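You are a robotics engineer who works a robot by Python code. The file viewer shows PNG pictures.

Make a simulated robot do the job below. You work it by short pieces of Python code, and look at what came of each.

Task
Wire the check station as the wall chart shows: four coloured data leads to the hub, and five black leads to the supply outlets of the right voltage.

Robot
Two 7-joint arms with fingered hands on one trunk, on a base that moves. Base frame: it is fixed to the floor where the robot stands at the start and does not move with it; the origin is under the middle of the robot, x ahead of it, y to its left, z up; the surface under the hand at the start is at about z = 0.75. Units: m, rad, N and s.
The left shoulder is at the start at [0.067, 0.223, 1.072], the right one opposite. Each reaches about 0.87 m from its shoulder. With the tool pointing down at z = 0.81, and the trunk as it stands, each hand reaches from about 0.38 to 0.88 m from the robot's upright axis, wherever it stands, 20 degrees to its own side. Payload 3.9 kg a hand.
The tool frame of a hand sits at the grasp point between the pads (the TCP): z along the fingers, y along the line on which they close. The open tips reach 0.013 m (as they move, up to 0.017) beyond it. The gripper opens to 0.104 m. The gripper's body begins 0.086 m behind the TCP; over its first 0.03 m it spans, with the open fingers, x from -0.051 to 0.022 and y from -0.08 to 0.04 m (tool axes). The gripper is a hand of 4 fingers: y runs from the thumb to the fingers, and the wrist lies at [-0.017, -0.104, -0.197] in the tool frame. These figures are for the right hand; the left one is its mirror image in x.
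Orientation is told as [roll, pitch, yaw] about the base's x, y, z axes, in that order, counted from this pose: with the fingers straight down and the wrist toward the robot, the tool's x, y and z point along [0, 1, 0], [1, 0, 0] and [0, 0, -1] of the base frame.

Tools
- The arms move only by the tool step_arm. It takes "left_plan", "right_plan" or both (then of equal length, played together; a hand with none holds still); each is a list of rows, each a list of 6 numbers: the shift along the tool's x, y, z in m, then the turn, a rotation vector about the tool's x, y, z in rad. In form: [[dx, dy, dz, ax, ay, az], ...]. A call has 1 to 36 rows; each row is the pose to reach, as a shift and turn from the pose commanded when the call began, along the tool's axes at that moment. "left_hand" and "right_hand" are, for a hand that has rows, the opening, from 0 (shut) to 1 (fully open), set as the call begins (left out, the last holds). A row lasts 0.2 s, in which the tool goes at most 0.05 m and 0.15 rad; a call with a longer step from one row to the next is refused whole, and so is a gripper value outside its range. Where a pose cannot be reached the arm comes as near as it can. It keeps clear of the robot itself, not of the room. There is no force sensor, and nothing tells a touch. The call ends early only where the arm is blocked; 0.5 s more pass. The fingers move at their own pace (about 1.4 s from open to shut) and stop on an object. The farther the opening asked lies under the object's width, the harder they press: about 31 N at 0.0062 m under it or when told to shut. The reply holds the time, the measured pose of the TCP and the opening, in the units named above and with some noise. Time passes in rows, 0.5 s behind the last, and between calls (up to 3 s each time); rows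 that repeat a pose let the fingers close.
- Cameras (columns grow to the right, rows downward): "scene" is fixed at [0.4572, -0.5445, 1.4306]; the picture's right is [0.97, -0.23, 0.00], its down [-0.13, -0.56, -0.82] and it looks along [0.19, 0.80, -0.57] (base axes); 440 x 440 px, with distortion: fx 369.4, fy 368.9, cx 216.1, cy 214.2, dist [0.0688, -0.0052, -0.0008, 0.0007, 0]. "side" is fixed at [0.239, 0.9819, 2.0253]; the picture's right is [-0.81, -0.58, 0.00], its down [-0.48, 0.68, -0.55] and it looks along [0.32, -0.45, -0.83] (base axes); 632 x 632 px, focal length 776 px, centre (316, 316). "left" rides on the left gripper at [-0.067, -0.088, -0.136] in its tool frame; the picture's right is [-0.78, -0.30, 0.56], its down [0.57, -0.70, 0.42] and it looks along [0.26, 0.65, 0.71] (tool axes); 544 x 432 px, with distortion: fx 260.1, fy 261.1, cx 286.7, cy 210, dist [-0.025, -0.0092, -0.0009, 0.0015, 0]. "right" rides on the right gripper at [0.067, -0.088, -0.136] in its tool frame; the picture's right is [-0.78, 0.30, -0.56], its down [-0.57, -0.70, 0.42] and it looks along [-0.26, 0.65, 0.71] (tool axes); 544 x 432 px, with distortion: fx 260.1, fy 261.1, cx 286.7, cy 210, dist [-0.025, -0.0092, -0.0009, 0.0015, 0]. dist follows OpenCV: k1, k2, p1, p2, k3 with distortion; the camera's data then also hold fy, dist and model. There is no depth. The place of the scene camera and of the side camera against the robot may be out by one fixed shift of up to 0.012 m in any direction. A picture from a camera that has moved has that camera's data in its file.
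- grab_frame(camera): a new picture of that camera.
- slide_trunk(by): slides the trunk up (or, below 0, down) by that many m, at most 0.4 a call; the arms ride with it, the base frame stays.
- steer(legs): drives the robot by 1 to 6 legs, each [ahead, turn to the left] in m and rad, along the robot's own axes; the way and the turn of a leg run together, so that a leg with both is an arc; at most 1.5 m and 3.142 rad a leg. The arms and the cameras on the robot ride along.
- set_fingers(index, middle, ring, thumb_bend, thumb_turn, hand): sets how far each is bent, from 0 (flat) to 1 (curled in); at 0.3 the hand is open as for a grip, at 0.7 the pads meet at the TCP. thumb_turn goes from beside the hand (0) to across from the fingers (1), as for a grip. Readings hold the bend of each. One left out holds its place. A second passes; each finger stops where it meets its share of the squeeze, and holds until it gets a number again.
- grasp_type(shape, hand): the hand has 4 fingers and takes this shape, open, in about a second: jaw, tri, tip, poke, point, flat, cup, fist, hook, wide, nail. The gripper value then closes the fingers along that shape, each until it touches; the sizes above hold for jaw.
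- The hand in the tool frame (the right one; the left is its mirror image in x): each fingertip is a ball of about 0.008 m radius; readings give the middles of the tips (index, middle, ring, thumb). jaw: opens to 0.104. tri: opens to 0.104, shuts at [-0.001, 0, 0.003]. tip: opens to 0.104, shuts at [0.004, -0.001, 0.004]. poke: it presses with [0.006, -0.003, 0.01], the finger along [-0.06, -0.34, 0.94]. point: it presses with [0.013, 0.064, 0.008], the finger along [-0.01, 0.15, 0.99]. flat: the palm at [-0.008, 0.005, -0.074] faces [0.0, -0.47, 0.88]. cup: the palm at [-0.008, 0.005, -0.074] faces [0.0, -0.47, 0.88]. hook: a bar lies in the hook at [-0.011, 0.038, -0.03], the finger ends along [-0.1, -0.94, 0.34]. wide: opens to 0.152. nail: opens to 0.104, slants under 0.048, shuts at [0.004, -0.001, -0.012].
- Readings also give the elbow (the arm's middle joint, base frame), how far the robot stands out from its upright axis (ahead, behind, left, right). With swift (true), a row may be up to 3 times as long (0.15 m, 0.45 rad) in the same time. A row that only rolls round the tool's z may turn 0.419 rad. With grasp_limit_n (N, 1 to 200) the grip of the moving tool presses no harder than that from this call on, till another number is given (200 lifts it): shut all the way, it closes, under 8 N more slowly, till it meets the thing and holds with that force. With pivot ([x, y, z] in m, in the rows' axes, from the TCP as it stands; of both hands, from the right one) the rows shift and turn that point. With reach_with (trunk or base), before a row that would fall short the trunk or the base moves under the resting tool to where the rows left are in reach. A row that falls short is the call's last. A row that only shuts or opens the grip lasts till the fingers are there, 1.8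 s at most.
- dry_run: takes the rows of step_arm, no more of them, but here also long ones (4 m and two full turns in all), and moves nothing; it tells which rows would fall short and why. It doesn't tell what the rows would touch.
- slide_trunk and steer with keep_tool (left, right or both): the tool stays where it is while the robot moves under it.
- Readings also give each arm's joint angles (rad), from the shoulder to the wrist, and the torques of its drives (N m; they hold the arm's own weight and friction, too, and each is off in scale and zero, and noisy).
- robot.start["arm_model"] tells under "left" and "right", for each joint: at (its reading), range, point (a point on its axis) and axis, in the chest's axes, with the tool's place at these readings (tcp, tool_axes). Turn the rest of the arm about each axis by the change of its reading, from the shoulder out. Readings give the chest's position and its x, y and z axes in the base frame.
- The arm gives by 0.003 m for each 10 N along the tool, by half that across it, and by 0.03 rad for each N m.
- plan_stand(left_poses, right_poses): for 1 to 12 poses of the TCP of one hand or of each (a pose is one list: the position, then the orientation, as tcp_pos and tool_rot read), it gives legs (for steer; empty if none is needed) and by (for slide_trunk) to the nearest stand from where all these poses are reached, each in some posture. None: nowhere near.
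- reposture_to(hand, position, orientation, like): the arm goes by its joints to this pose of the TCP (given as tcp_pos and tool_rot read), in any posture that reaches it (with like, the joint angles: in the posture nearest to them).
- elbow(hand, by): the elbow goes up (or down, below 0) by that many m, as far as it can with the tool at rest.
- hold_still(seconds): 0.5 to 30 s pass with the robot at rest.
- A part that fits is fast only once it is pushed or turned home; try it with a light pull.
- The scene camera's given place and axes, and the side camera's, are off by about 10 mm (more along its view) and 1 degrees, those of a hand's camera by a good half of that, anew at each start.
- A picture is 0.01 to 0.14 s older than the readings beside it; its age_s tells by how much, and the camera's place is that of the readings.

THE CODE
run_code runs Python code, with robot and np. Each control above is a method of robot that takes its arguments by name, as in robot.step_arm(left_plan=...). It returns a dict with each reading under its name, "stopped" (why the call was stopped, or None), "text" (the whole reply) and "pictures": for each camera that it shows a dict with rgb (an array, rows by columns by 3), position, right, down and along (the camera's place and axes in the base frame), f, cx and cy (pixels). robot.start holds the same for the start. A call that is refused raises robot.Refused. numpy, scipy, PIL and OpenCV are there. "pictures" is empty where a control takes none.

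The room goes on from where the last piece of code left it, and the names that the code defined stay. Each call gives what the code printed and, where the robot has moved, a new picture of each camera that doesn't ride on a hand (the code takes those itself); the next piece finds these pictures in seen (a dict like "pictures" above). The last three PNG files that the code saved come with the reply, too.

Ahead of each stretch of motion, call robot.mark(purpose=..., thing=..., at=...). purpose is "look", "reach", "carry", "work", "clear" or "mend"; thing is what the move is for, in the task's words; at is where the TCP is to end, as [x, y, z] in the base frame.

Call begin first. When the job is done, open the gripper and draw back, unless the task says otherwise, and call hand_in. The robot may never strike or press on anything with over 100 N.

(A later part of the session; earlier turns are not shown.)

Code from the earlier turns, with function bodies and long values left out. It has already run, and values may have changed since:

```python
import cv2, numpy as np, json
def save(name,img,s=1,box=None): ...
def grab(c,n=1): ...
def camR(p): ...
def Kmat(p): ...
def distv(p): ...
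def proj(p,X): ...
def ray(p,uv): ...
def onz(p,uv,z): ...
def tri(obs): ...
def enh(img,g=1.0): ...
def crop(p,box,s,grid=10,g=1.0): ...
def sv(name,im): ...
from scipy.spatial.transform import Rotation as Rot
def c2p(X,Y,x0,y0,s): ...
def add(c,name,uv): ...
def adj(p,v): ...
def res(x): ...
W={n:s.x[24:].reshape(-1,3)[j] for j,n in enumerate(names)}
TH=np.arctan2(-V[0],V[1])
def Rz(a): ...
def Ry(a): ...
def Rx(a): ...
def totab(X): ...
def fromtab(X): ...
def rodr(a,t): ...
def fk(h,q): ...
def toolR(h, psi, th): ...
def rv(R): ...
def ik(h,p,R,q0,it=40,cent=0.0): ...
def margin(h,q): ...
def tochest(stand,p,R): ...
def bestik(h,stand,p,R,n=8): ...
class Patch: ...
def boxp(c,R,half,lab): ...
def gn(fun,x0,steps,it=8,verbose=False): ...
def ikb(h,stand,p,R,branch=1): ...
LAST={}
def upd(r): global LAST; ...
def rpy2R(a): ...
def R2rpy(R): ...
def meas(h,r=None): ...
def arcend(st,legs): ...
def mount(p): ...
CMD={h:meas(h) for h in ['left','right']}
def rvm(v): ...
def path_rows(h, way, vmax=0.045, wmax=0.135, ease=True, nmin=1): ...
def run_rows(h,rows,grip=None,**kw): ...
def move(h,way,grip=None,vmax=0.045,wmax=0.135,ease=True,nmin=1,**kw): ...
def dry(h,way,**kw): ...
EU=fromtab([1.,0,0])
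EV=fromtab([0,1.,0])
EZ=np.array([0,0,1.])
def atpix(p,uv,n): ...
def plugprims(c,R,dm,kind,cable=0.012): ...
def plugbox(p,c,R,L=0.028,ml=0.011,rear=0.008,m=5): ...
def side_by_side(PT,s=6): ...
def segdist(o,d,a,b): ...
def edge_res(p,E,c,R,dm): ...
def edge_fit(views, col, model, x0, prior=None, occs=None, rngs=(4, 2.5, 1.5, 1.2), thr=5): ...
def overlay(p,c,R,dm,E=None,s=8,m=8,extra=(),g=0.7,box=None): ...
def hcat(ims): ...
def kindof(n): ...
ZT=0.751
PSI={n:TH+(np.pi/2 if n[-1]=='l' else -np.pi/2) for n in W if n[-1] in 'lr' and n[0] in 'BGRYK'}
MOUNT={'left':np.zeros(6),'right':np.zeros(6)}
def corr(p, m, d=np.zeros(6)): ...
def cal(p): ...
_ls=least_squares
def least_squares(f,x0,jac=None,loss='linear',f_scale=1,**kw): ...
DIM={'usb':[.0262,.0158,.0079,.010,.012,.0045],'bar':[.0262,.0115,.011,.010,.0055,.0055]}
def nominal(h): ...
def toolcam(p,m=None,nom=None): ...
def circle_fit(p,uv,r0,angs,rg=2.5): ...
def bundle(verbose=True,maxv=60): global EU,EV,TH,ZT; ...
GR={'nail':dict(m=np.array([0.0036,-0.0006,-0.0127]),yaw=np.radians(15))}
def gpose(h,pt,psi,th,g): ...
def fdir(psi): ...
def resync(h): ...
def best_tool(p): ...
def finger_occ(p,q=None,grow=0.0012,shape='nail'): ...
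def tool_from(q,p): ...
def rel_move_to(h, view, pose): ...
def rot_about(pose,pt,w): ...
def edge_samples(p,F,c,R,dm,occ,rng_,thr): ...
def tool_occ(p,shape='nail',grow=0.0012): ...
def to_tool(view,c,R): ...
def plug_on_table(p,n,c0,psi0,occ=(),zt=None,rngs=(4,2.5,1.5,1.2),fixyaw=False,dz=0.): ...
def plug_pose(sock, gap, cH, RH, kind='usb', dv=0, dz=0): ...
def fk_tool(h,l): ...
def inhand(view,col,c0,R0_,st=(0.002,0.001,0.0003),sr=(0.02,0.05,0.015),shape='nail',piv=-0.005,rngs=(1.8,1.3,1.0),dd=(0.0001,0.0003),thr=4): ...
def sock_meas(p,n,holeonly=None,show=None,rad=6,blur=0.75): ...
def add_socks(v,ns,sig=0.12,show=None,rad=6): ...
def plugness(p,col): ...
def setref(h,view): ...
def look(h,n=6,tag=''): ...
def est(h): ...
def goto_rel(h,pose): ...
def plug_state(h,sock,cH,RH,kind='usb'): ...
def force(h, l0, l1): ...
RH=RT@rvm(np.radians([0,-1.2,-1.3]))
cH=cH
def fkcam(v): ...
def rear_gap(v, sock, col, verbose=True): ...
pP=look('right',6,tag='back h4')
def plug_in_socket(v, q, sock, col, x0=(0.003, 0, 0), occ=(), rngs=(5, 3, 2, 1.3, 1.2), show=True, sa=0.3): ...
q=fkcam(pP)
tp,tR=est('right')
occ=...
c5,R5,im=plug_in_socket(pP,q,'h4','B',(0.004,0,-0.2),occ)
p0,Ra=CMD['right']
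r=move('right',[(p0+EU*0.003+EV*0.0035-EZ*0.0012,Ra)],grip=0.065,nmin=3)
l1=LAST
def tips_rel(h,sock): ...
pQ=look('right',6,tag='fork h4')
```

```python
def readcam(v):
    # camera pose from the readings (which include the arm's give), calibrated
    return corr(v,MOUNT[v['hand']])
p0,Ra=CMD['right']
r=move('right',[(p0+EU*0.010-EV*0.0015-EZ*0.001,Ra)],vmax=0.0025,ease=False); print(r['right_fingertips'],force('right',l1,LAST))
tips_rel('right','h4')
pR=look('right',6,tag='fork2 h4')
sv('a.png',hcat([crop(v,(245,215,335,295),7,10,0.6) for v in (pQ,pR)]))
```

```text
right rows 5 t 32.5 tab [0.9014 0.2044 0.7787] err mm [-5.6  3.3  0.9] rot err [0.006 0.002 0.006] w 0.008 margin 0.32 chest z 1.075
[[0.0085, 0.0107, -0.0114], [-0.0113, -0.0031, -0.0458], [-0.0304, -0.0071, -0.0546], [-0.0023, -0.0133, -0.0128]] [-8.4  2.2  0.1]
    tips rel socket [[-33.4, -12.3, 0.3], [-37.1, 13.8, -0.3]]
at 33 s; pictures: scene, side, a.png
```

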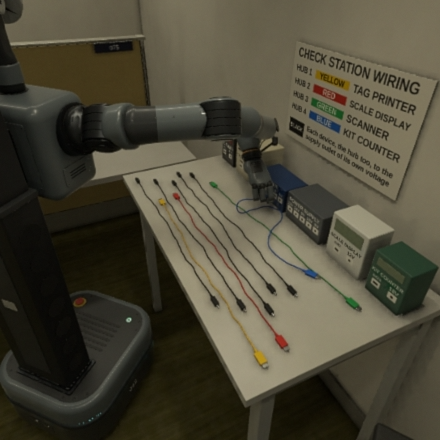

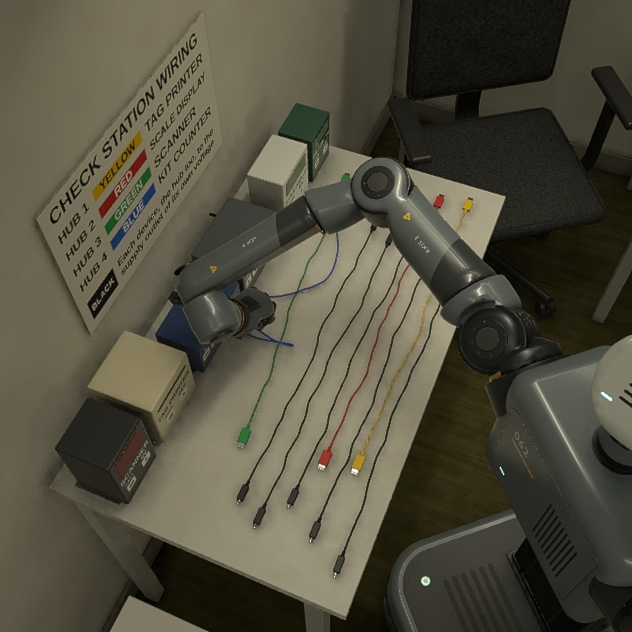

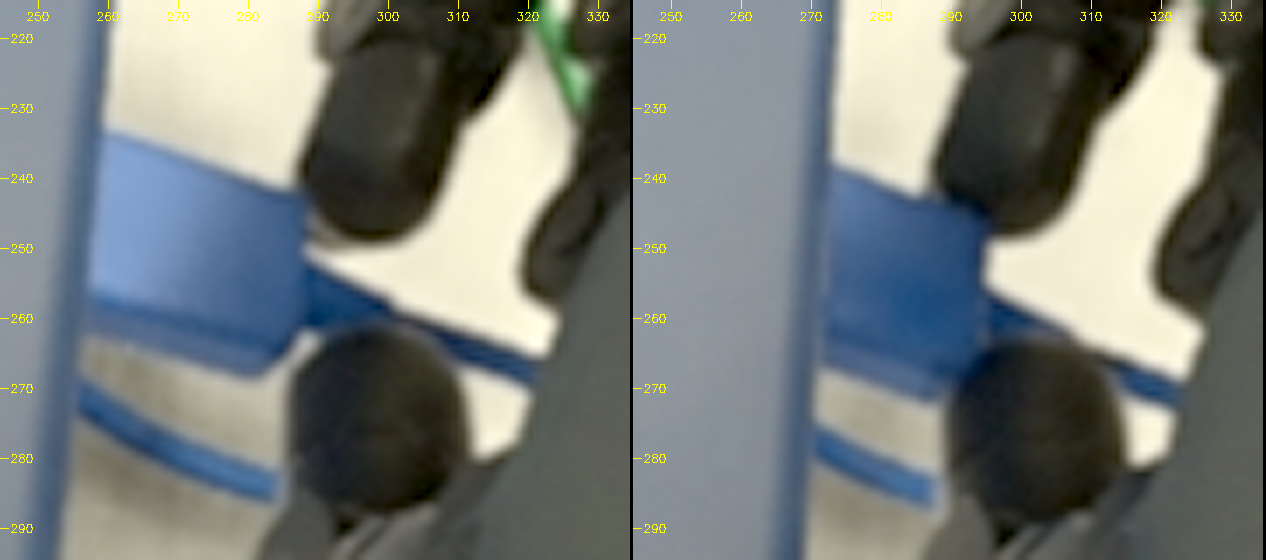

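```python
p0,Ra=CMD['right']
r=move('right',[(p0-EV*0.003,Ra),(p0+EU*0.005-EV*0.0035,Ra)],grip=0.0,grasp_limit_n=25,vmax=0.0018,ease=False); print(r['right_fingertips'],force('right',l1,LAST))
tips_rel('right','h4')
pS=look('right',6,tag='fork3 h4')
sv('a.png',hcat([crop(v,(245,215,335,295),7,10,0.6) for v in (pR,pS)]))
```

```text
right rows 5 t 34.0 tab [0.9067 0.1966 0.7791] err mm [-5.3 -1.   1.3] rot err [-0.001 -0.002 -0.007] w 0.0029 margin 0.31 chest z 1.0742
[[0.0085, 0.0107, -0.0114], [-0.0119, -0.0029, -0.0561], [-0.0298, -0.0062, -0.0627], [-0.0044, -0.0071, -0.0153]] [-13.2  -4.9   2.2]
    tips rel socket [[-30.4, -20.8, 0.2], [-37.9, 0.2, 1.9]]
at 34 s; pictures: scene, side, a.png
```

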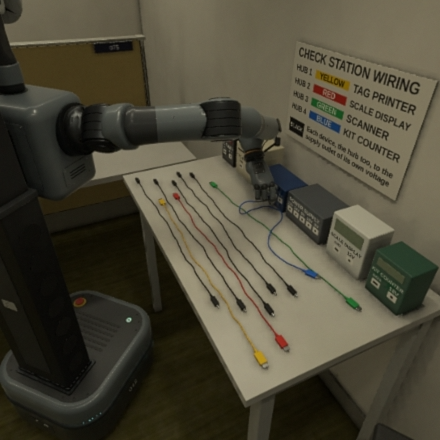

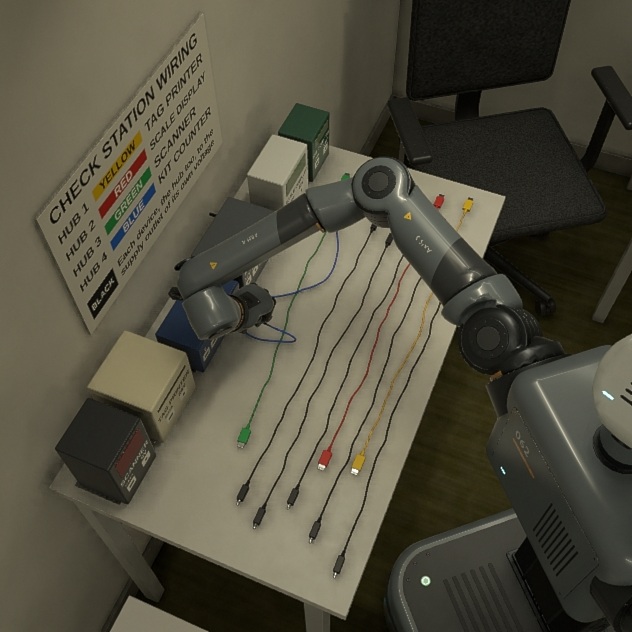

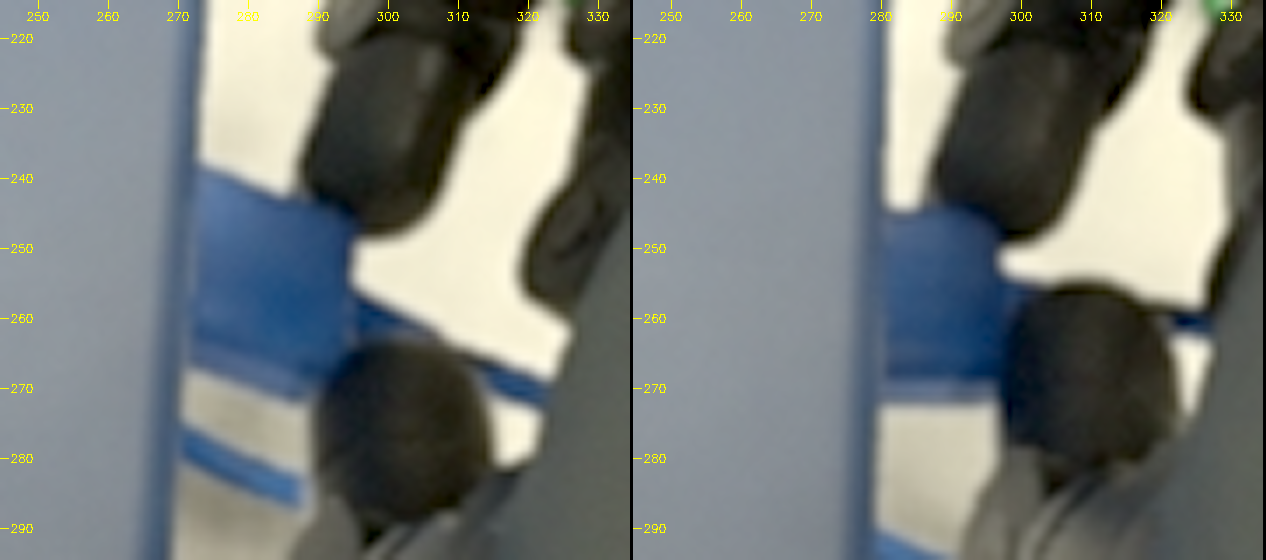

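```python
p0,Ra=CMD['right']
r=move('right',[(p0+EU*0.002+EV*0.0042,Ra)],vmax=0.0015,ease=False); print(r['right_fingertips'],force('right',l1,LAST))
tips_rel('right','h4')
pT=look('right',6,tag='fork4 h4')
sv('a.png',hcat([crop(v,(245,215,335,295),7,10,0.6) for v in (pS,pT)]))
```

```text
right rows 4 t 35.3 tab [0.9095 0.1993 0.7787] err mm [-4.5 -2.5  0.9] rot err [ 0.001 -0.003 -0.007] w 0.0017 margin 0.31 chest z 1.0749
[[0.0077, 0.0103, -0.0113], [-0.0112, -0.0018, -0.0568], [-0.0292, -0.0048, -0.0642], [-0.0043, -0.0057, -0.0156]] [-11.9  -6.5   2.2]
    tips rel socket [[-28.8, -17.4, -0.3], [-35.9, 1.6, 1.9]]
at 35 s; pictures: scene, side, a.png
```

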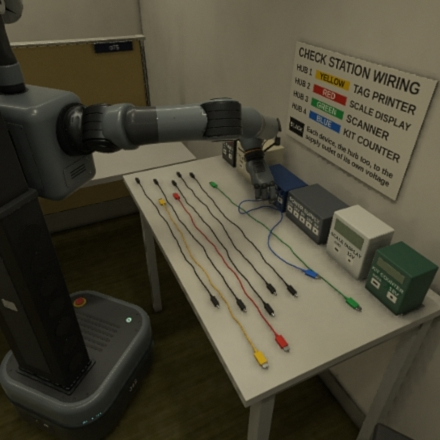

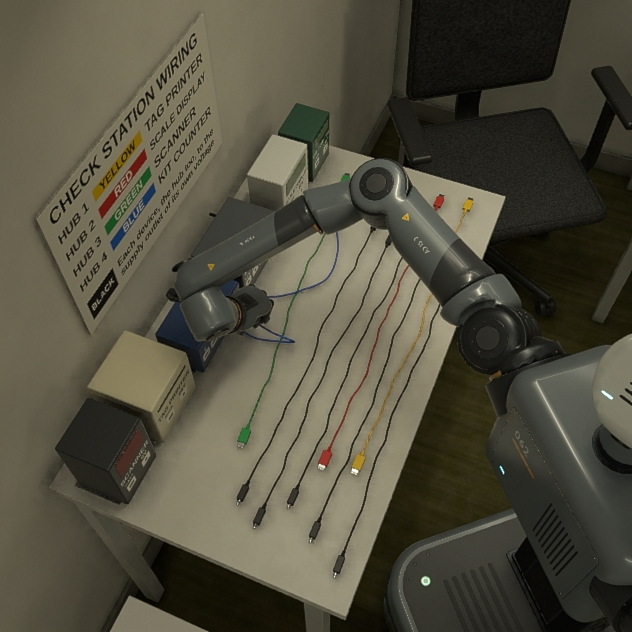

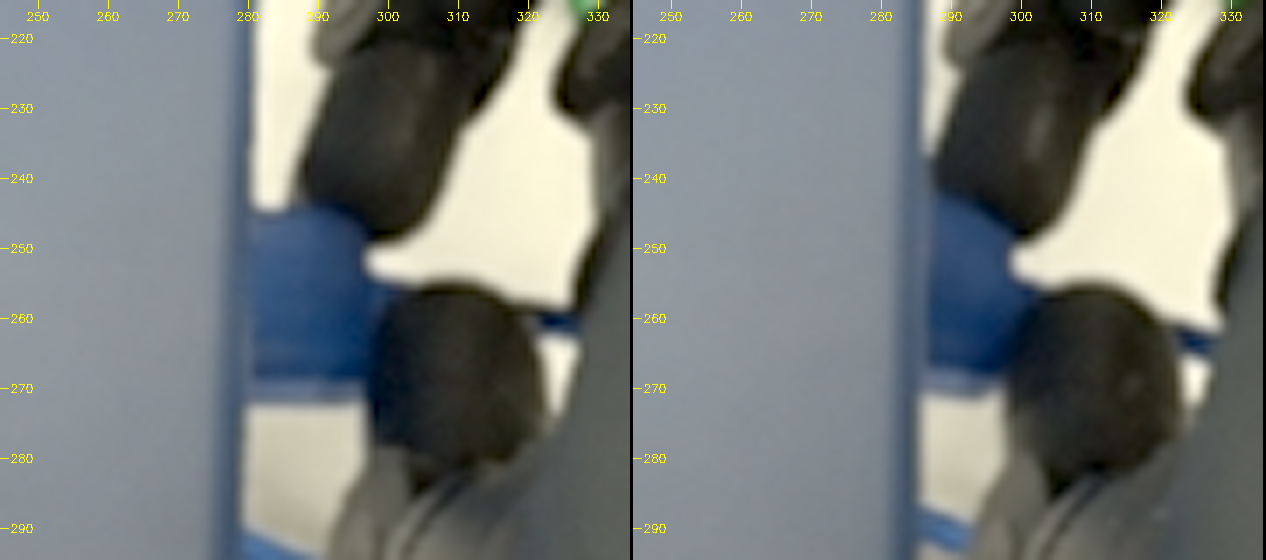

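```python
p0,Ra=CMD['right']
robot.mark(purpose='work',thing='light pull on the blue data lead in hub socket 4',at=[float(v) for v in p0-EU*0.016])
r=move('right',[(p0-EU*0.016+EV*0.002,Ra)],grip=0,grasp_limit_n=5,vmax=0.004,ease=False); print(r['right_fingertips'],force('right',l1,LAST))
tips_rel('right','h4')
pU=look('right',6,tag='pull2 h4')
def hub_occ(sock,h=0.046): return [(W[sock]+EZ*h+EU*0.004+EV*0.1,W[sock]+EZ*h+EU*0.004-EV*0.1,0.0062)]
def world_occ(v,shape='nail'):
    tp,tR=est(v['hand']); return [(tp+tR@a,tp+tR@b,r_) for a,b,r_ in tool_occ(v,shape)]
c5,R5,im=plug_in_socket(pU,fkcam(pU),'h4','B',(0.001,0,0),world_occ(pU)+hub_occ('h4'))
sv('a.png',hcat([crop(pU,(235,215,335,295),7,10,0.6),im]))
```

```text
right rows 5 t 36.8 tab [0.8989 0.2054 0.7785] err mm [0.9 1.6 0.7] rot err [ 0.004 -0.005  0.002] w 0.0018 margin 0.31 chest z 1.0758
[[0.0077, 0.0066, -0.0118], [-0.0112, -0.0018, -0.0568], [-0.0301, -0.0048, -0.0632], [0.0011, -0.0082, -0.0147]] [ 2.5 -0.9  1.8]
    tips rel socket [[-37.1, -7.5, 0.8], [-39.5, 8.7, 2.5]]
    h4 gap 0.8 pitch 0.3 yaw -3.3 shift [-0.2  0.1] [(15, 0.1)]
at 37 s; pictures: scene, side, a.png
```

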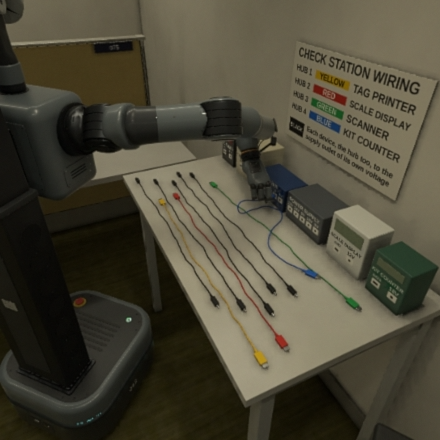

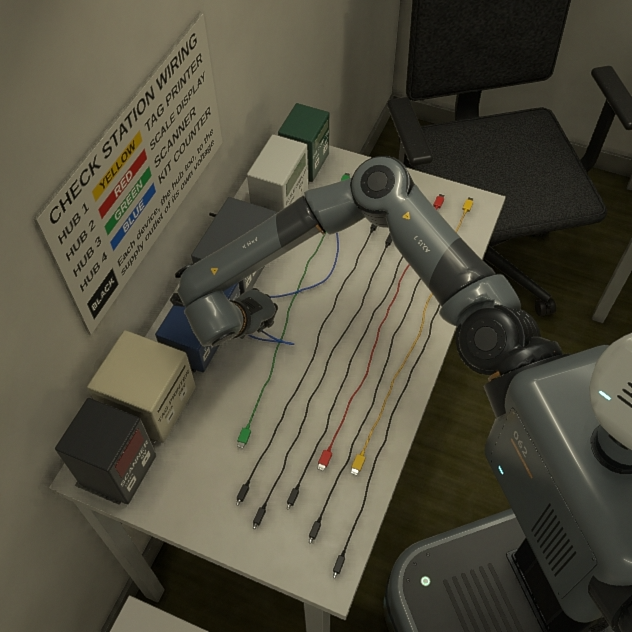

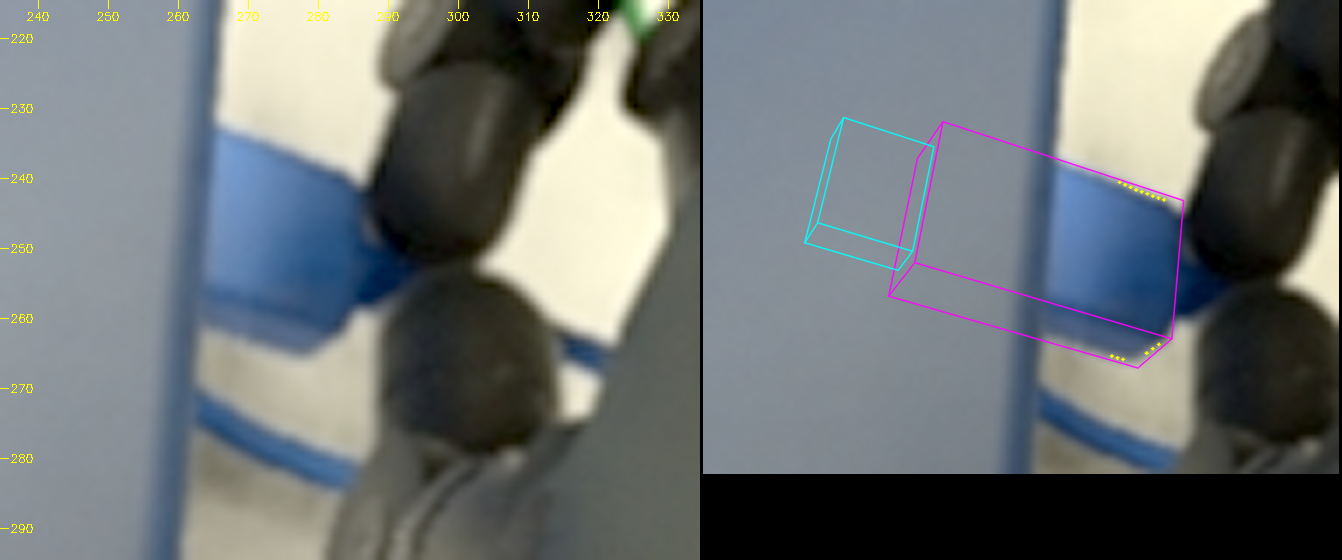

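```python
p0,Ra=CMD['right']
GR['tip']=dict(m=np.array([0.004,-0.001,0.004]),yaw=np.radians(14))
Gm=gpose('right',fromtab([0.83,0.26,0.845]),TH+np.radians(25),np.radians(24),GR['tip'])
robot.mark(purpose='clear',thing='blue data lead in hub socket 4',at=[float(v) for v in Gm[0]])
r=move('right',[(p0-EU*0.004+EZ*0.022,Ra),Gm],grip=0.2,vmax=0.03,grasp_limit_n=200)
robot.mark(purpose='reach',thing='left plug of the green data lead',at=[float(v) for v in W['Gl']])
r=upd(robot.grasp_type(shape='tip',hand='right')); print(r['right_fingertips'],r['right_bend'],r['right_width'])
p=pV=look('right',6,tag='after h4')
add_socks(p,['prP','h1','h2','h3','hP','p1','p2','p3','p4','p5'])
c5,R5,im=plug_in_socket(p,cal(p),'h4','B',(0.001,0,0),rngs=(3,2,1.3))
sv('a.png',crop(p,(0,0,544,432),2,40,0.7)); sv('b.png',im)
```

```text
right rows 7 t 38.7 tab [0.8238 0.2584 0.8462] err mm [-1.3  0.6 -0.8] rot err [0.002 0.    0.005] w 0.0215 margin 0.22 chest z 1.0706
[[0.0122, 0.0573, 0.0026], [-0.0109, -0.0037, -0.0455], [-0.0297, -0.0064, -0.0539], [0.0005, -0.0582, 0.0021]] [0.33, 0.93, 0.95, 0.36, 0.98] 0.0899
prP [-0.3 -0.8] r0.05 c0.96 | h1 [-0.2 -0.9] r0.07 c0.96 | h2 [ 0.  -1.1] r0.06 c0.97 | h3 [ 0.  -1.1] r0.07 c0.96 | hP [ 0.4 -1.4] r0.05 c0.96 | p1 [ 0.3 -1.3] r0.05 c0.94 | p2 [ 0.4 -1.3] r0.05 c0.88 | p3 [ 0.5 -1.2] r0.05 c0.84 | p4 [ 0.6 -1.3] r0.04 c0.89 | p5 [ 0.6 -1.3] r0.03 c0.86
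    h4 gap 0.0 pitch 0.1 yaw -1.2 shift [-1.6  0.2] [(52, 0.13)]
at 43 s; pictures: scene, side, a.png, b.png
```

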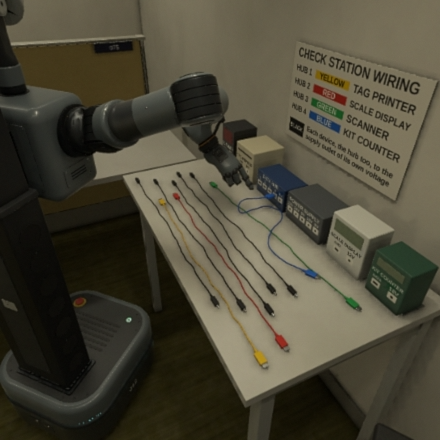

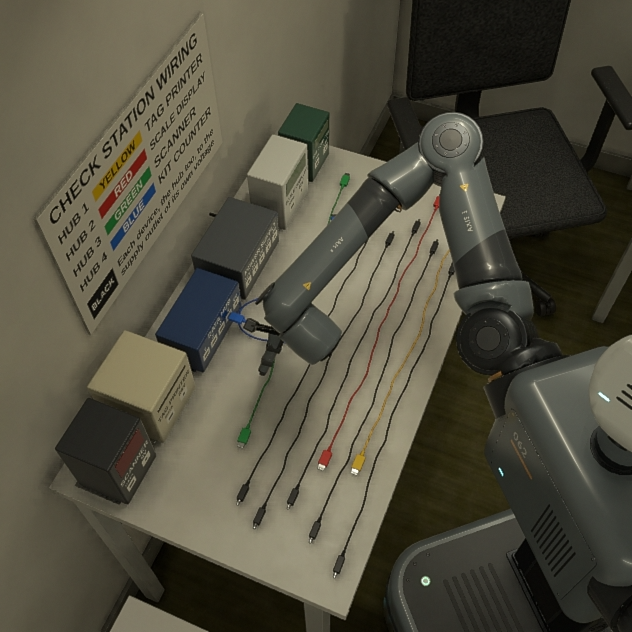

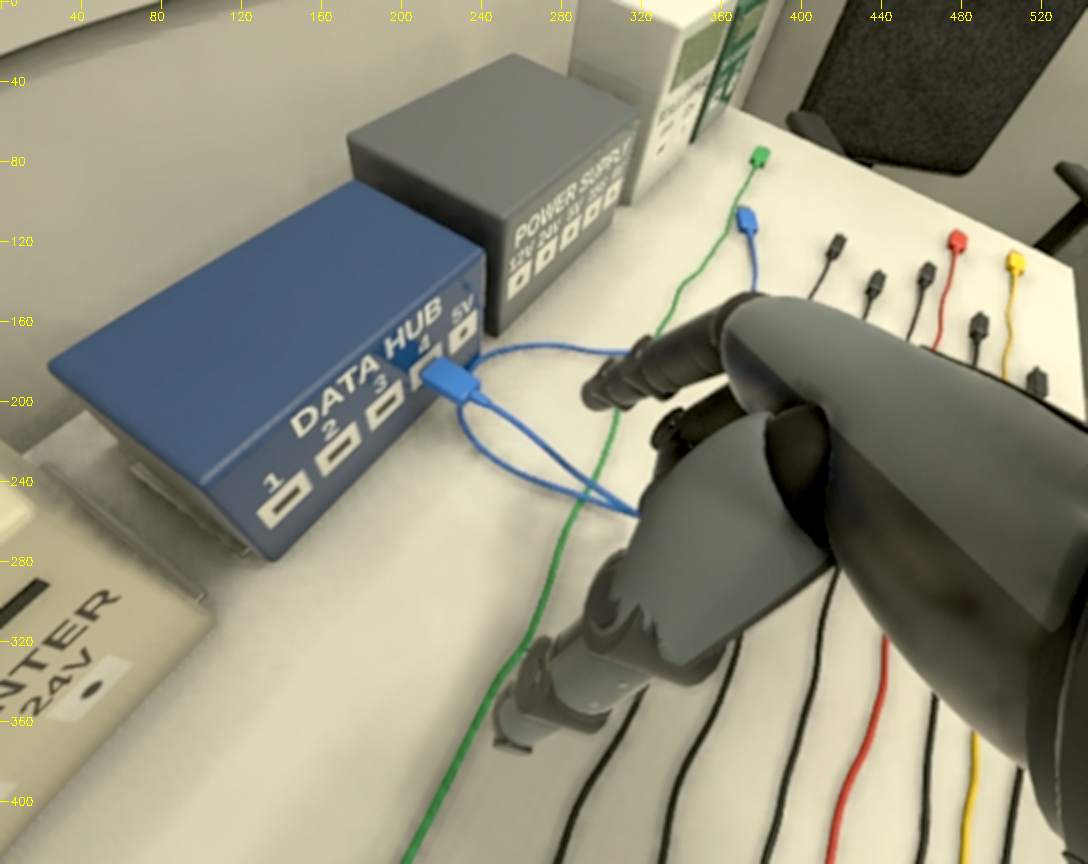

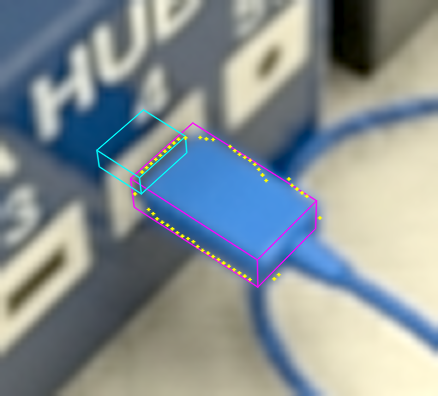

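```python
for n in ['Gr','K1r','K2r','K3r','Rr','Yr']:
    q=cal(pV); c,psi,E,rs=plug_on_table(q,n,W[n],PSI[n],rngs=(2.5,1.5,1.2),fixyaw=True); pV['obs'][n]=(proj(q,c)[0],0.35)
bundle(); setref('right',pV)
THT=np.radians(25)
pt=W['Gl']-0.007*fdir(PSI['Gl']); pt[2]=ZT+0.027
G=goto_rel('right',gpose('right',pt,PSI['Gl'],THT,GR['tip']))
robot.mark(purpose='reach',thing='left plug of the green data lead',at=[float(v) for v in G[0]-[0,0,0.019]])
p0,Ra=CMD['right']; w=Rot.from_matrix(Ra.T@G[1]).as_rotvec()
r=move('right',[(G[0]+[0,0,0.035]-EV*0.02,Ra@rvm(w*0.85)),G],grip=0.25,vmax=0.035); print(r['right_fingertips'],r['right_bend'])
p=pW=look('right',6,tag='pre Gl')
add_socks(p,['scD','scP','prD','prP'])
def finger_occ(p,q=None,grow=0.0012,shape='tip'):
    tp,tR=best_tool(p); return [(tp+tR@a,tp+tR@b,r_) for a,b,r_ in tool_occ(p,shape,grow)]
q=cal(p); c,psi,E,rs=plug_on_table(q,'Gl',W['Gl'],PSI['Gl'],finger_occ(p)); print(np.round(totab(c-W['Gl'])*1e3,1),np.round(np.degrees(psi-TH),1),rs)
sv('a.png',crop(p,(0,0,544,432),2,40,0.7)); sv('b.png',overlay(q,c,Rz(psi),DIM['usb'],E,7,22,[(o[0],o[2]) for o in finger_occ(p,grow=0)[::2]]))
```

```text
mount L [  4.7   0.2   8.9 -10.6  -7.7  -7.3] sd [2.  2.5 2.  4.4 3.1 1.6]
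mount R [-1.2 -1.  -4.9  2.3  0.9  9.7] sd [0.3 0.3 0.8 1.1 1.  1.1]
TH 12.977 U 0.9403 Z 0.7900 ZT 0.7499 sd [1.4 0.6 0.8 0.8] pitch 30.97 47.86 chi 0.59 view noise [0.48 0.46 0.6  0.61 0.36 0.33]
right rows 11 t 45.9 tab [0.8154 0.3939 0.781 ] err mm [-1.3  1.7  1.5] rot err [0.008 0.003 0.002] w 0.0261 margin 0.26 chest z 1.0706
[[0.0088, 0.0205, 0.0039], [-0.0115, -0.0026, -0.0454], [-0.0297, -0.0064, -0.0539], [-0.0006, -0.0224, 0.0032]] [0.61, 0.93, 0.95, 0.6, 1.0]
scD [-2.1  0.2] r0.07 c0.98 | scP [-2.   0.1] r0.06 c0.99 | prD [-2.3  0.3] r0.04 c0.97 | prP [-2.   0.4] r0.03 c0.97
[-1.1  2.5  0. ] 95.6 (67, 0.05, [0.8, 0.6])
at 46 s; pictures: scene, side, a.png, b.png
```

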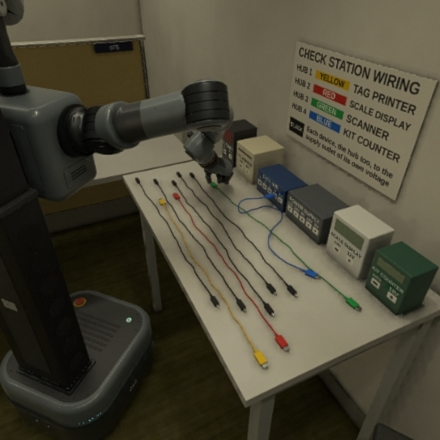

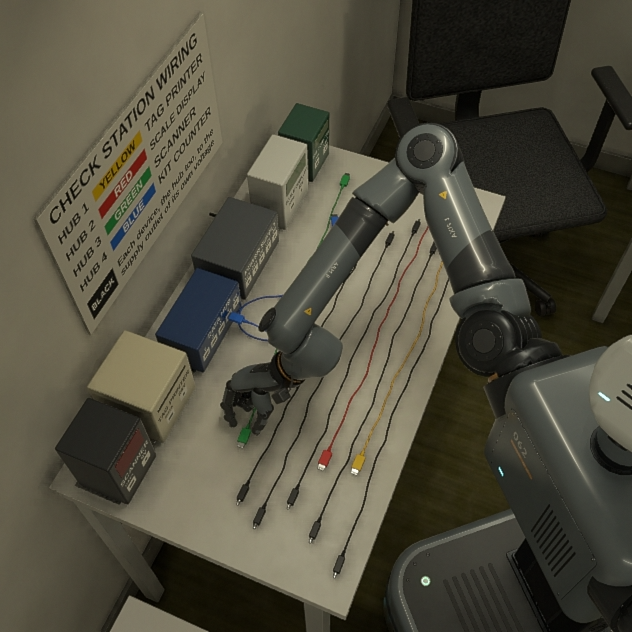

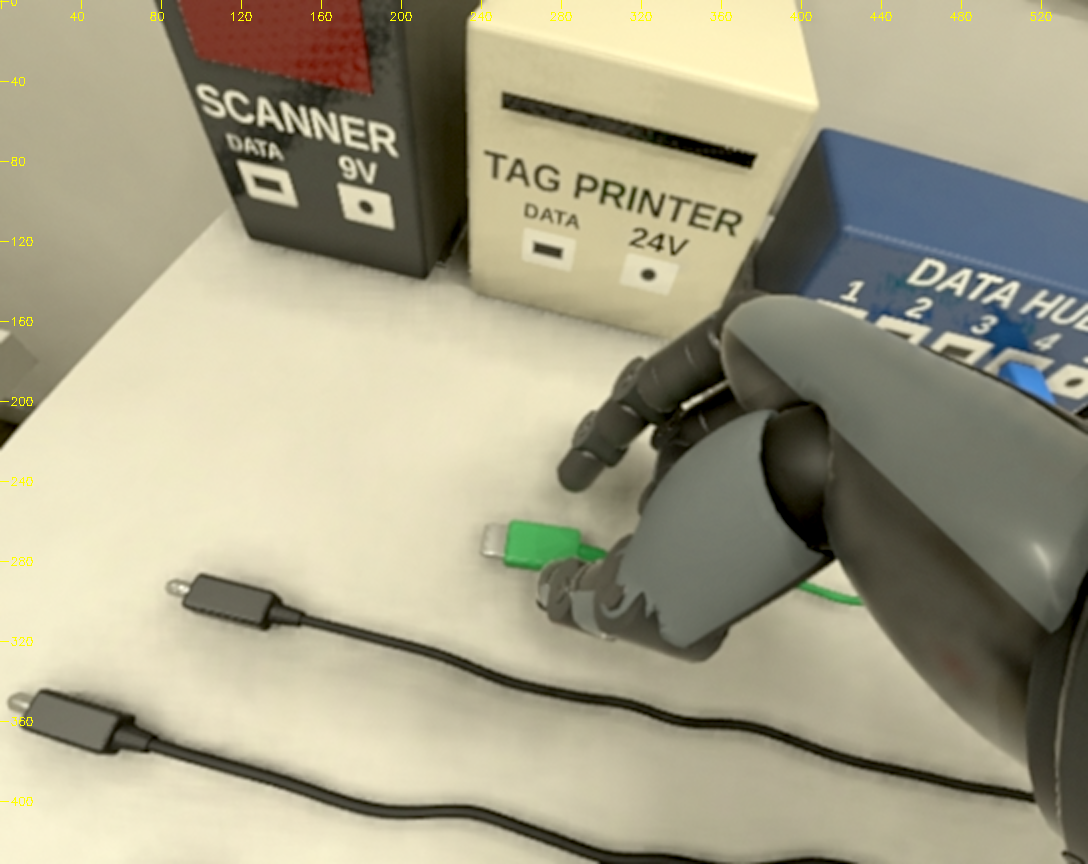

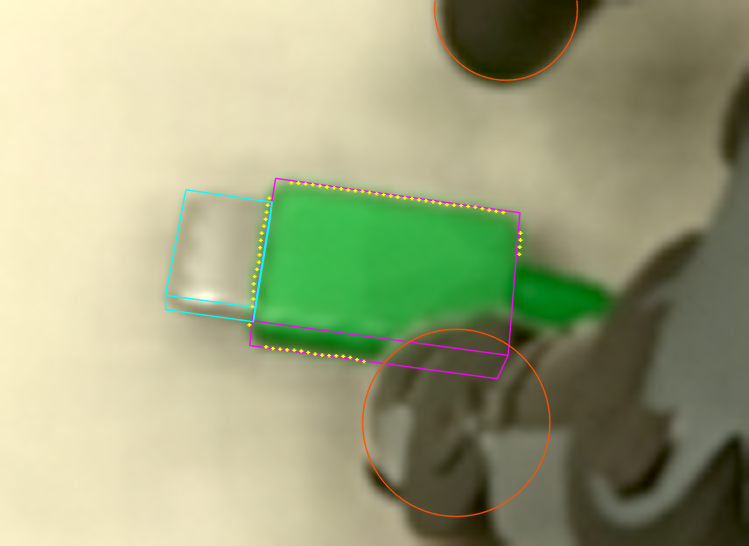

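```python
def localize(v,extra={}):
    # pose of one view from its observations, with the reported pose as prior
    ns=[n for n in v['obs'] if n in W]; X=[W[n] for n in ns]; UV=np.array([v['obs'][n][0] for n in ns]); SI=np.array([v['obs'][n][1] for n in ns])[:,None]
    h=v['hand']; fp,fR=fk_tool(h,v['log']); tc=toolcam(v); q0=corr(v,MOUNT[h])
    pos_fk=fp+fR@tc['position']; rot_fk=rv((camR(tc)@fR.T).T@camR(q0))
    def f(d):
        r=[d/np.r_[[0.0008]*3,[0.0015]*3],(q0['position']+d[:3]-pos_fk)/0.001,(d[3:]-rot_fk)/0.002]
        if ns: r.append(((proj(corr(v,MOUNT[h],d),X)-UV)/SI).ravel())
        return np.concatenate(r)
    s=_ls(f,np.zeros(6),x_scale=0.001,loss='soft_l1',f_scale=2); v['d']=s.x
    if ns: print('   loc',v['tag'],np.round(s.x*1e3,1),'px',np.round(np.abs(s.fun[12:]*np.repeat(SI,2)).max(),2))
    setref(h,v)
localize(pW)
q=cal(pW); c,psi,E,rs=plug_on_table(q,'Gl',W['Gl'],PSI['Gl'],finger_occ(pW)); print(np.round(totab(c-W['Gl'])*1e3,1),np.round(np.degrees(psi-TH),1),rs)
GR['tip']=dict(m=np.array([0.0041,-0.001,0.0036]),yaw=np.radians(16.5))
pt=c-0.0087*fdir(psi); pt[2]=ZT+0.0062
G=goto_rel('right',gpose('right',pt,psi,THT,GR['tip']))
robot.mark(purpose='reach',thing='left plug of the green data lead',at=[float(v) for v in G[0]])
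l0=LAST
r=move('right',[G],vmax=0.008); print(r['right_fingertips'],force('right',l0,LAST))
pX=look('right',4,tag='down Gl'); add_socks(pX,['scD','scP','prD','prP']); localize(pX)
q=cal(pX); c,psi,E,rs=plug_on_table(q,'Gl',c,psi,finger_occ(pX)); tp,tR=best_tool(pX)
print('tips in plug frame',np.round((tp+pX['tips'][[0,3]]@tR.T-c)@Rz(psi)*1e3,1).tolist(),rs)
sv('b.png',overlay(q,c,Rz(psi),DIM['usb'],E,7,22,[(o[0],o[2]) for o in finger_occ(pX,grow=0)[::2]]))
```

```text
loc pre Gl [ 1.  -1.7  0.1 -0.4 -1.1  0.6] px 0.24
[-0.3  0.6  0. ] 95.6 (67, 0.05, [0.8, 0.6])
right rows 5 t 47.4 tab [0.8176 0.3919 0.7608] err mm [0.2 1.2 4.7] rot err [ 0.007 -0.012  0.004] w 0.0265 margin 0.29 chest z 1.0715
[[0.0074, 0.018, 0.0047], [-0.0115, -0.0026, -0.0454], [-0.0297, -0.0064, -0.0539], [-0.0006, -0.0224, 0.0032]] [ 0.9  0.4 10.6]
scD [1.3 1.4] r0.06 c0.97 | scP [1.1 1.3] r0.05 c0.98 | prD [0.3 1.4] r0.04 c0.98 | prP [0.5 1.4] r0.03 c0.96
   loc down Gl [-0.   0.4  1.   0.4 -0.4  1. ] px 0.29
tips in plug frame [[-10.0, -20.8, 5.3], [-7.3, 20.3, 7.7]] (78, 0.06, [0.8, 0.6])
at 47 s; pictures: scene, side, b.png
```

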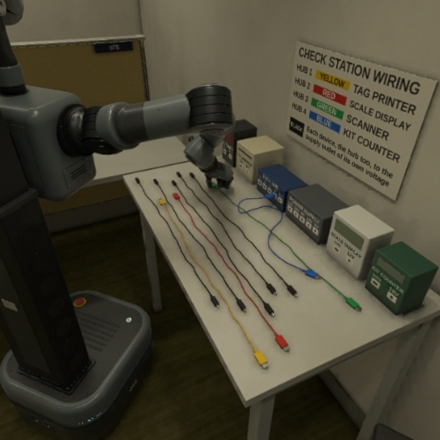

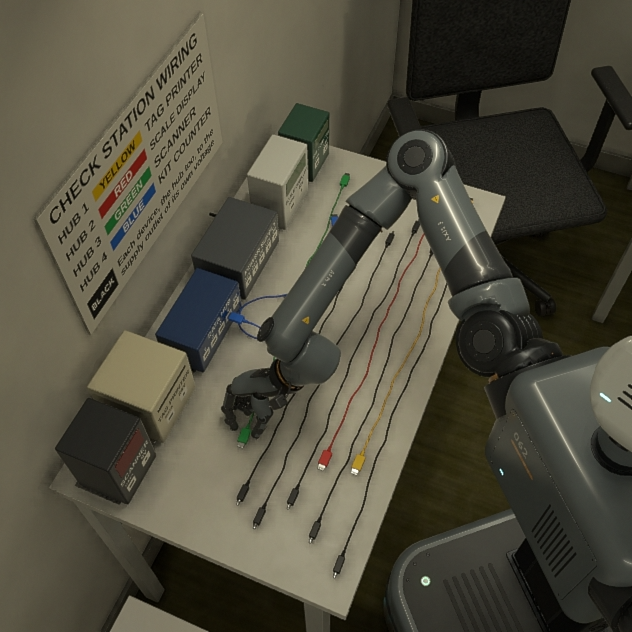

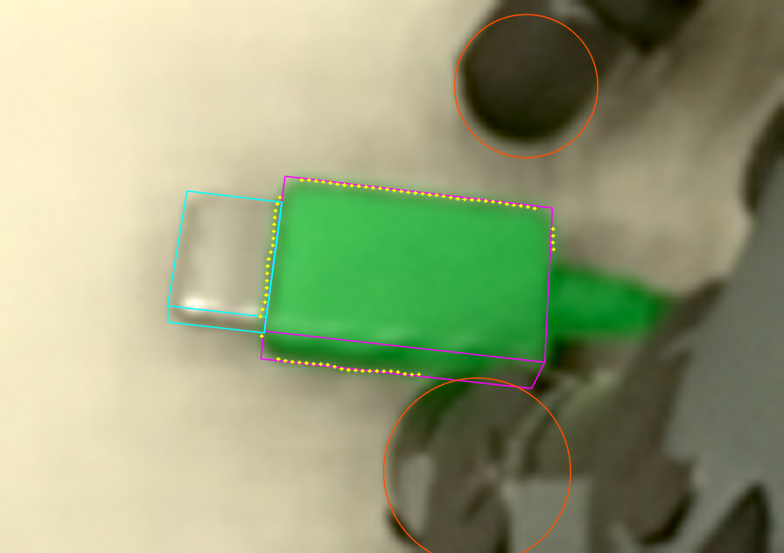

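```python
def contact_scan(h,l0,l1,pts):
    p,R,ax,pt=fk(h,np.array(l1[h+'_joint angles'])); dt=np.array(l1[h+'_joint torques'])-np.array(l0[h+'_joint torques']); w=1/np.array([.5,.5,.45,.4,.12,.12,.08])
    print('dt',np.round(dt,2))
    for nm,x in pts.items():
        J=np.cross(ax,p+R@np.array(x)-pt); F,res_=np.linalg.lstsq(J*w[:,None],dt*w,rcond=None)[:2]
        Jz=J[:,2]; fz=(Jz*w)@(dt*w)/((Jz*w)@(Jz*w))
        print(nm,np.round(totab(np.array(l1['chest axes']).T@-F),1),np.round(res_,1),'| vertical only',round(-fz,1),round(float((((Jz*fz-dt)*w)**2).sum()),1))
contact_scan('right',l0,LAST,dict(index=[0.008,0.018,0.012],thumb=[0,-0.022,0.012],ringPIP=[-0.037,0.03,-0.025],ringDIP=[-0.035,0,-0.027],palm=[-0.05,0.02,-0.06]))
tp,tR=est('right')
for nm,x in dict(midPIP=[-0.011,0.032,-0.030],ringPIP=[-0.034,0.03,-0.035],ringDIP=[-0.032,0,-0.04],palm=[-0.045,0.03,-0.065]).items(): print(nm,np.round((tp+tR@np.array(x))[2]-ZT,4))
sv('a.png',crop(grab('scene',10),(195,150,250,205),14,10,0.7))
sv('b.png',crop(pX,(250,170,370,330),6,10,0.5))
```

```text
dt [-4.1  -2.14 -4.01  0.64  0.43  0.58 -0.14]
index [ 0.3  0.  10.6] [2.] | vertical only 10.8 2.2
thumb [ 1.4 -0.  10.3] [13.1] | vertical only 10.9 21.4
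ringPIP [ 0.1  1.9 10.2] [13.7] | vertical only 11.0 29.9
ringDIP [ 1.3  2.1 10.4] [4.1] | vertical only 12.9 13.6
palm [0.5 2.9 9.3] [29.8] | vertical only 10.4 59.5
midPIP 0.0318
ringPIP 0.0272
ringDIP 0.0357
palm 0.0499
at 47 s; pictures: a.png, b.png
```

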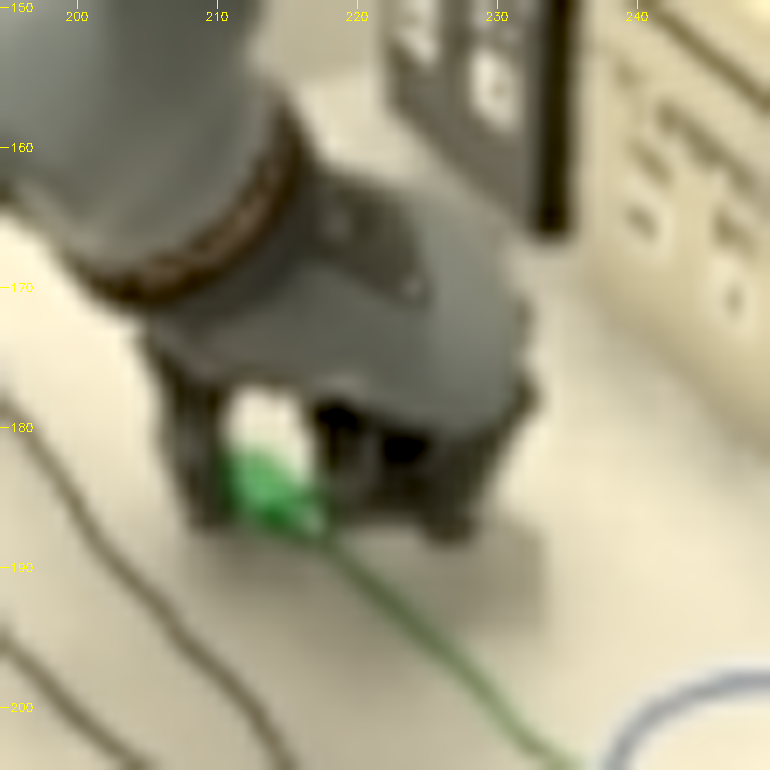

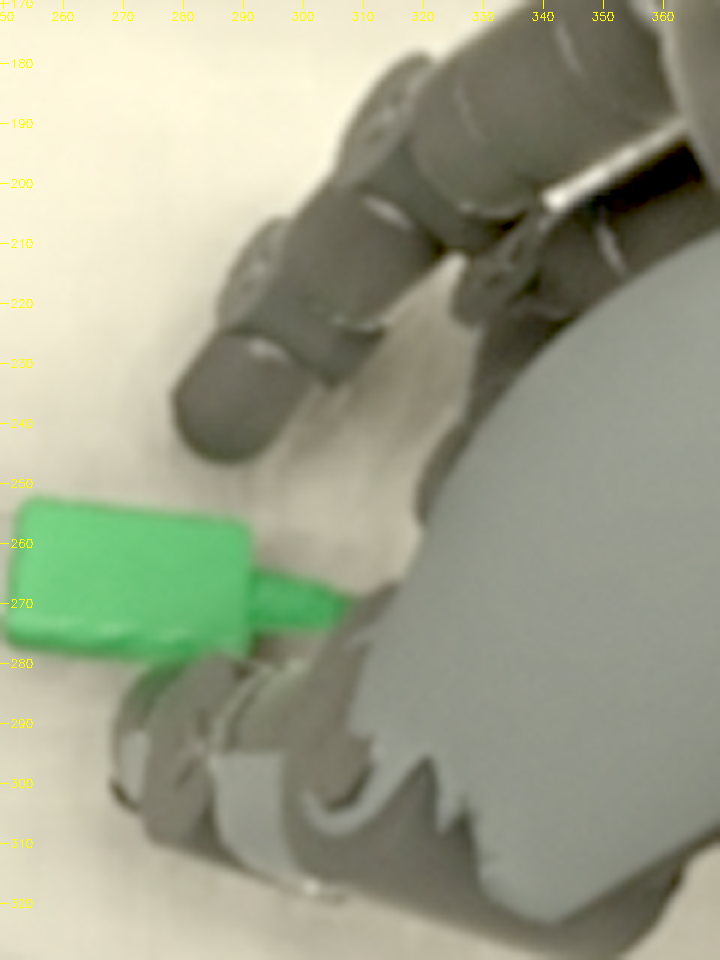

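```python
p0,Ra=CMD['right']; idx=p0+Ra@np.array([0.008,0.017,0.004]); f=fdir(psi)
G=rot_about(CMD['right'],idx,-f*np.radians(1.8)); G=(G[0]+[0,0,0.0012],G[1])
robot.mark(purpose='carry',thing='left plug of the green data lead',at=[float(v) for v in W['h3']-0.02*EU])
r=move('right',[G],grip=0,grasp_limit_n=10,nmin=4); print(r['right_fingertips'],force('right',l0,LAST))
pY=look('right',6,tag='pinch Gl'); add_socks(pY,['scD','scP','prD','prP']); localize(pY)
q=cal(pY); c,psi,E,rs=plug_on_table(q,'Gl',c,psi,finger_occ(pY)); cT,RT=to_tool(pY,c,Rz(psi))
print(np.degrees(psi-TH),'tips in plug frame',np.round((pY['tips'][[0,3]]-cT)@RT*1e3,1).tolist(),rs)
r=move('right',[(CMD['right'][0]+[0,0,0.016],CMD['right'][1])],vmax=0.008,ease=False); print(r['right_fingertips'])
pZ=look('right',6,tag='lift Gl')
sv('a.png',hcat([crop(v,(230,215,320,305),7,10,0.6) for v in (pY,pZ)]))
```

```text
right rows 4 t 48.7 tab [0.8165 0.3927 0.7624] err mm [-0.8  2.   5.7] rot err [0.007 0.    0.   ] w 0.013 margin 0.27 chest z 1.0714
[[0.008, 0.0118, 0.004], [-0.0111, -0.0033, -0.0481], [-0.0301, -0.007, -0.056], [0.0006, -0.0149, 0.0021]] [0.  0.1 9. ]
scD [1.1 0.9] r0.06 c0.98 | scP [1.1 0.8] r0.05 c0.99 | prD [0.3 0.8] r0.04 c0.97 | prP [0.5 0.7] r0.03 c0.96
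   loc pinch Gl [-0.3  0.4  0.9  0.   0.5  0.4] px 0.24
96.93848401645735 tips in plug frame [[-9.0, -12.4, 6.9], [-8.7, 15.4, 8.0]] (60, 0.05, [0.8, 0.6])
right rows 3 t 49.8 tab [0.8176 0.391  0.7716] err mm [ 0.2  0.3 -1.1] rot err [0.003 0.002 0.002] w 0.0087 margin 0.26 chest z 1.0708
[[0.0074, 0.0055, 0.003], [-0.0104, -0.0027, -0.0556], [-0.0303, -0.0044, -0.0626], [-0.0002, -0.0087, 0.0015]]
at 50 s; pictures: scene, side, a.png
```

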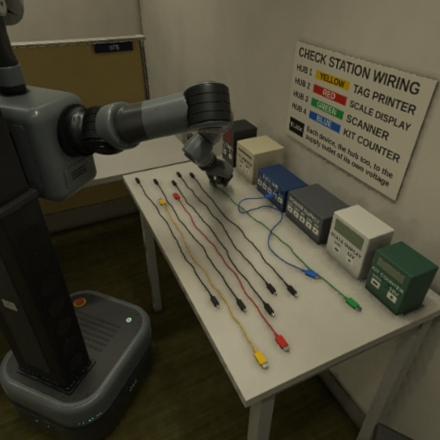

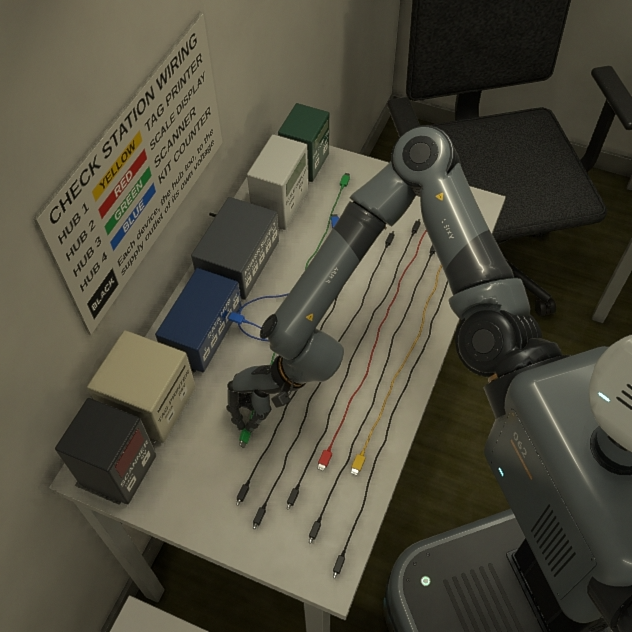

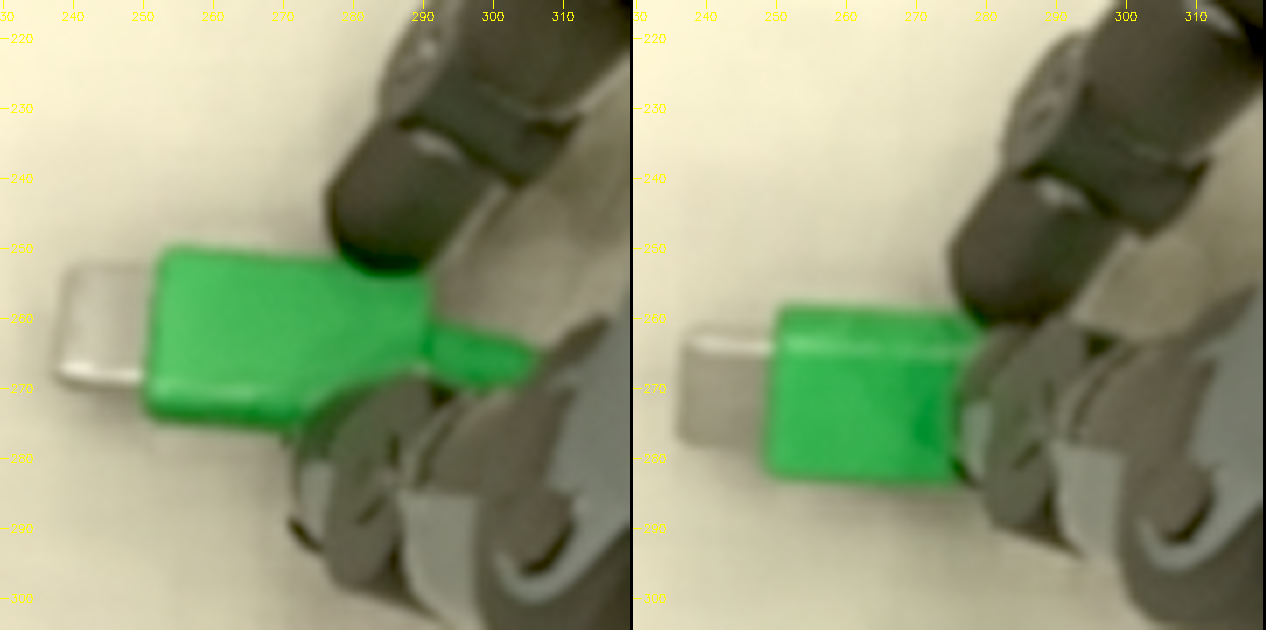

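```python
robot.mark(purpose='mend',thing='left plug of the green data lead',at=[float(v) for v in W['Gl']])
p0,Ra=CMD['right']
r=move('right',[(p0-EZ*0.005,Ra)],grip=0.27,nmin=3)
THT=np.radians(8); GR['nail']=dict(m=np.array([0.004,-0.002,-0.0125]),yaw=np.radians(16.5))
Gup=gpose('right',np.r_[pt[:2],ZT+0.05],psi,THT,GR['nail'])
r=move('right',[Gup],vmax=0.02)
r=upd(robot.grasp_type(shape='nail',hand='right'))
p=pa1=look('right',6,tag='above Gl 2'); add_socks(p,['scD','scP','prD']); localize(p)
q=cal(p); c,psi2,E,rs=plug_on_table(q,'Gl',c,psi,finger_occ(p,shape='tip'),rngs=(7,4,2.5,1.5,1.2)); print(np.round(totab(c-W['Gl'])*1e3,1),np.round(np.degrees(psi2-TH),1),rs)
sv('b.png',overlay(q,c,Rz(psi2),DIM['usb'],E,7,22))
```

```text
right rows 3 t 51.2 tab [0.8173 0.3918 0.7679] err mm [0.  1.1 0.2] rot err [0.003 0.002 0.002] w 0.0259 margin 0.26 chest z 1.0708
right rows 4 t 52.5 tab [0.8155 0.394  0.7869] err mm [-0.5 -0.5 -0. ] rot err [ 0.004 -0.004  0.002] w 0.0306 margin 0.28 chest z 1.0708
scD [3.2 1.6] r0.06 c0.97 | scP [2.7 1.3] r0.05 c0.97 | prD [1.5 0.8] r0.03 c0.98
   loc above Gl 2 [-1.6  1.   0.9  1.2 -0.   1.2] px 0.19
[-2.7  0.2  0. ] 98.8 (75, 0.04, [0.8, 0.6])
at 53 s; pictures: scene, side, b.png
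```

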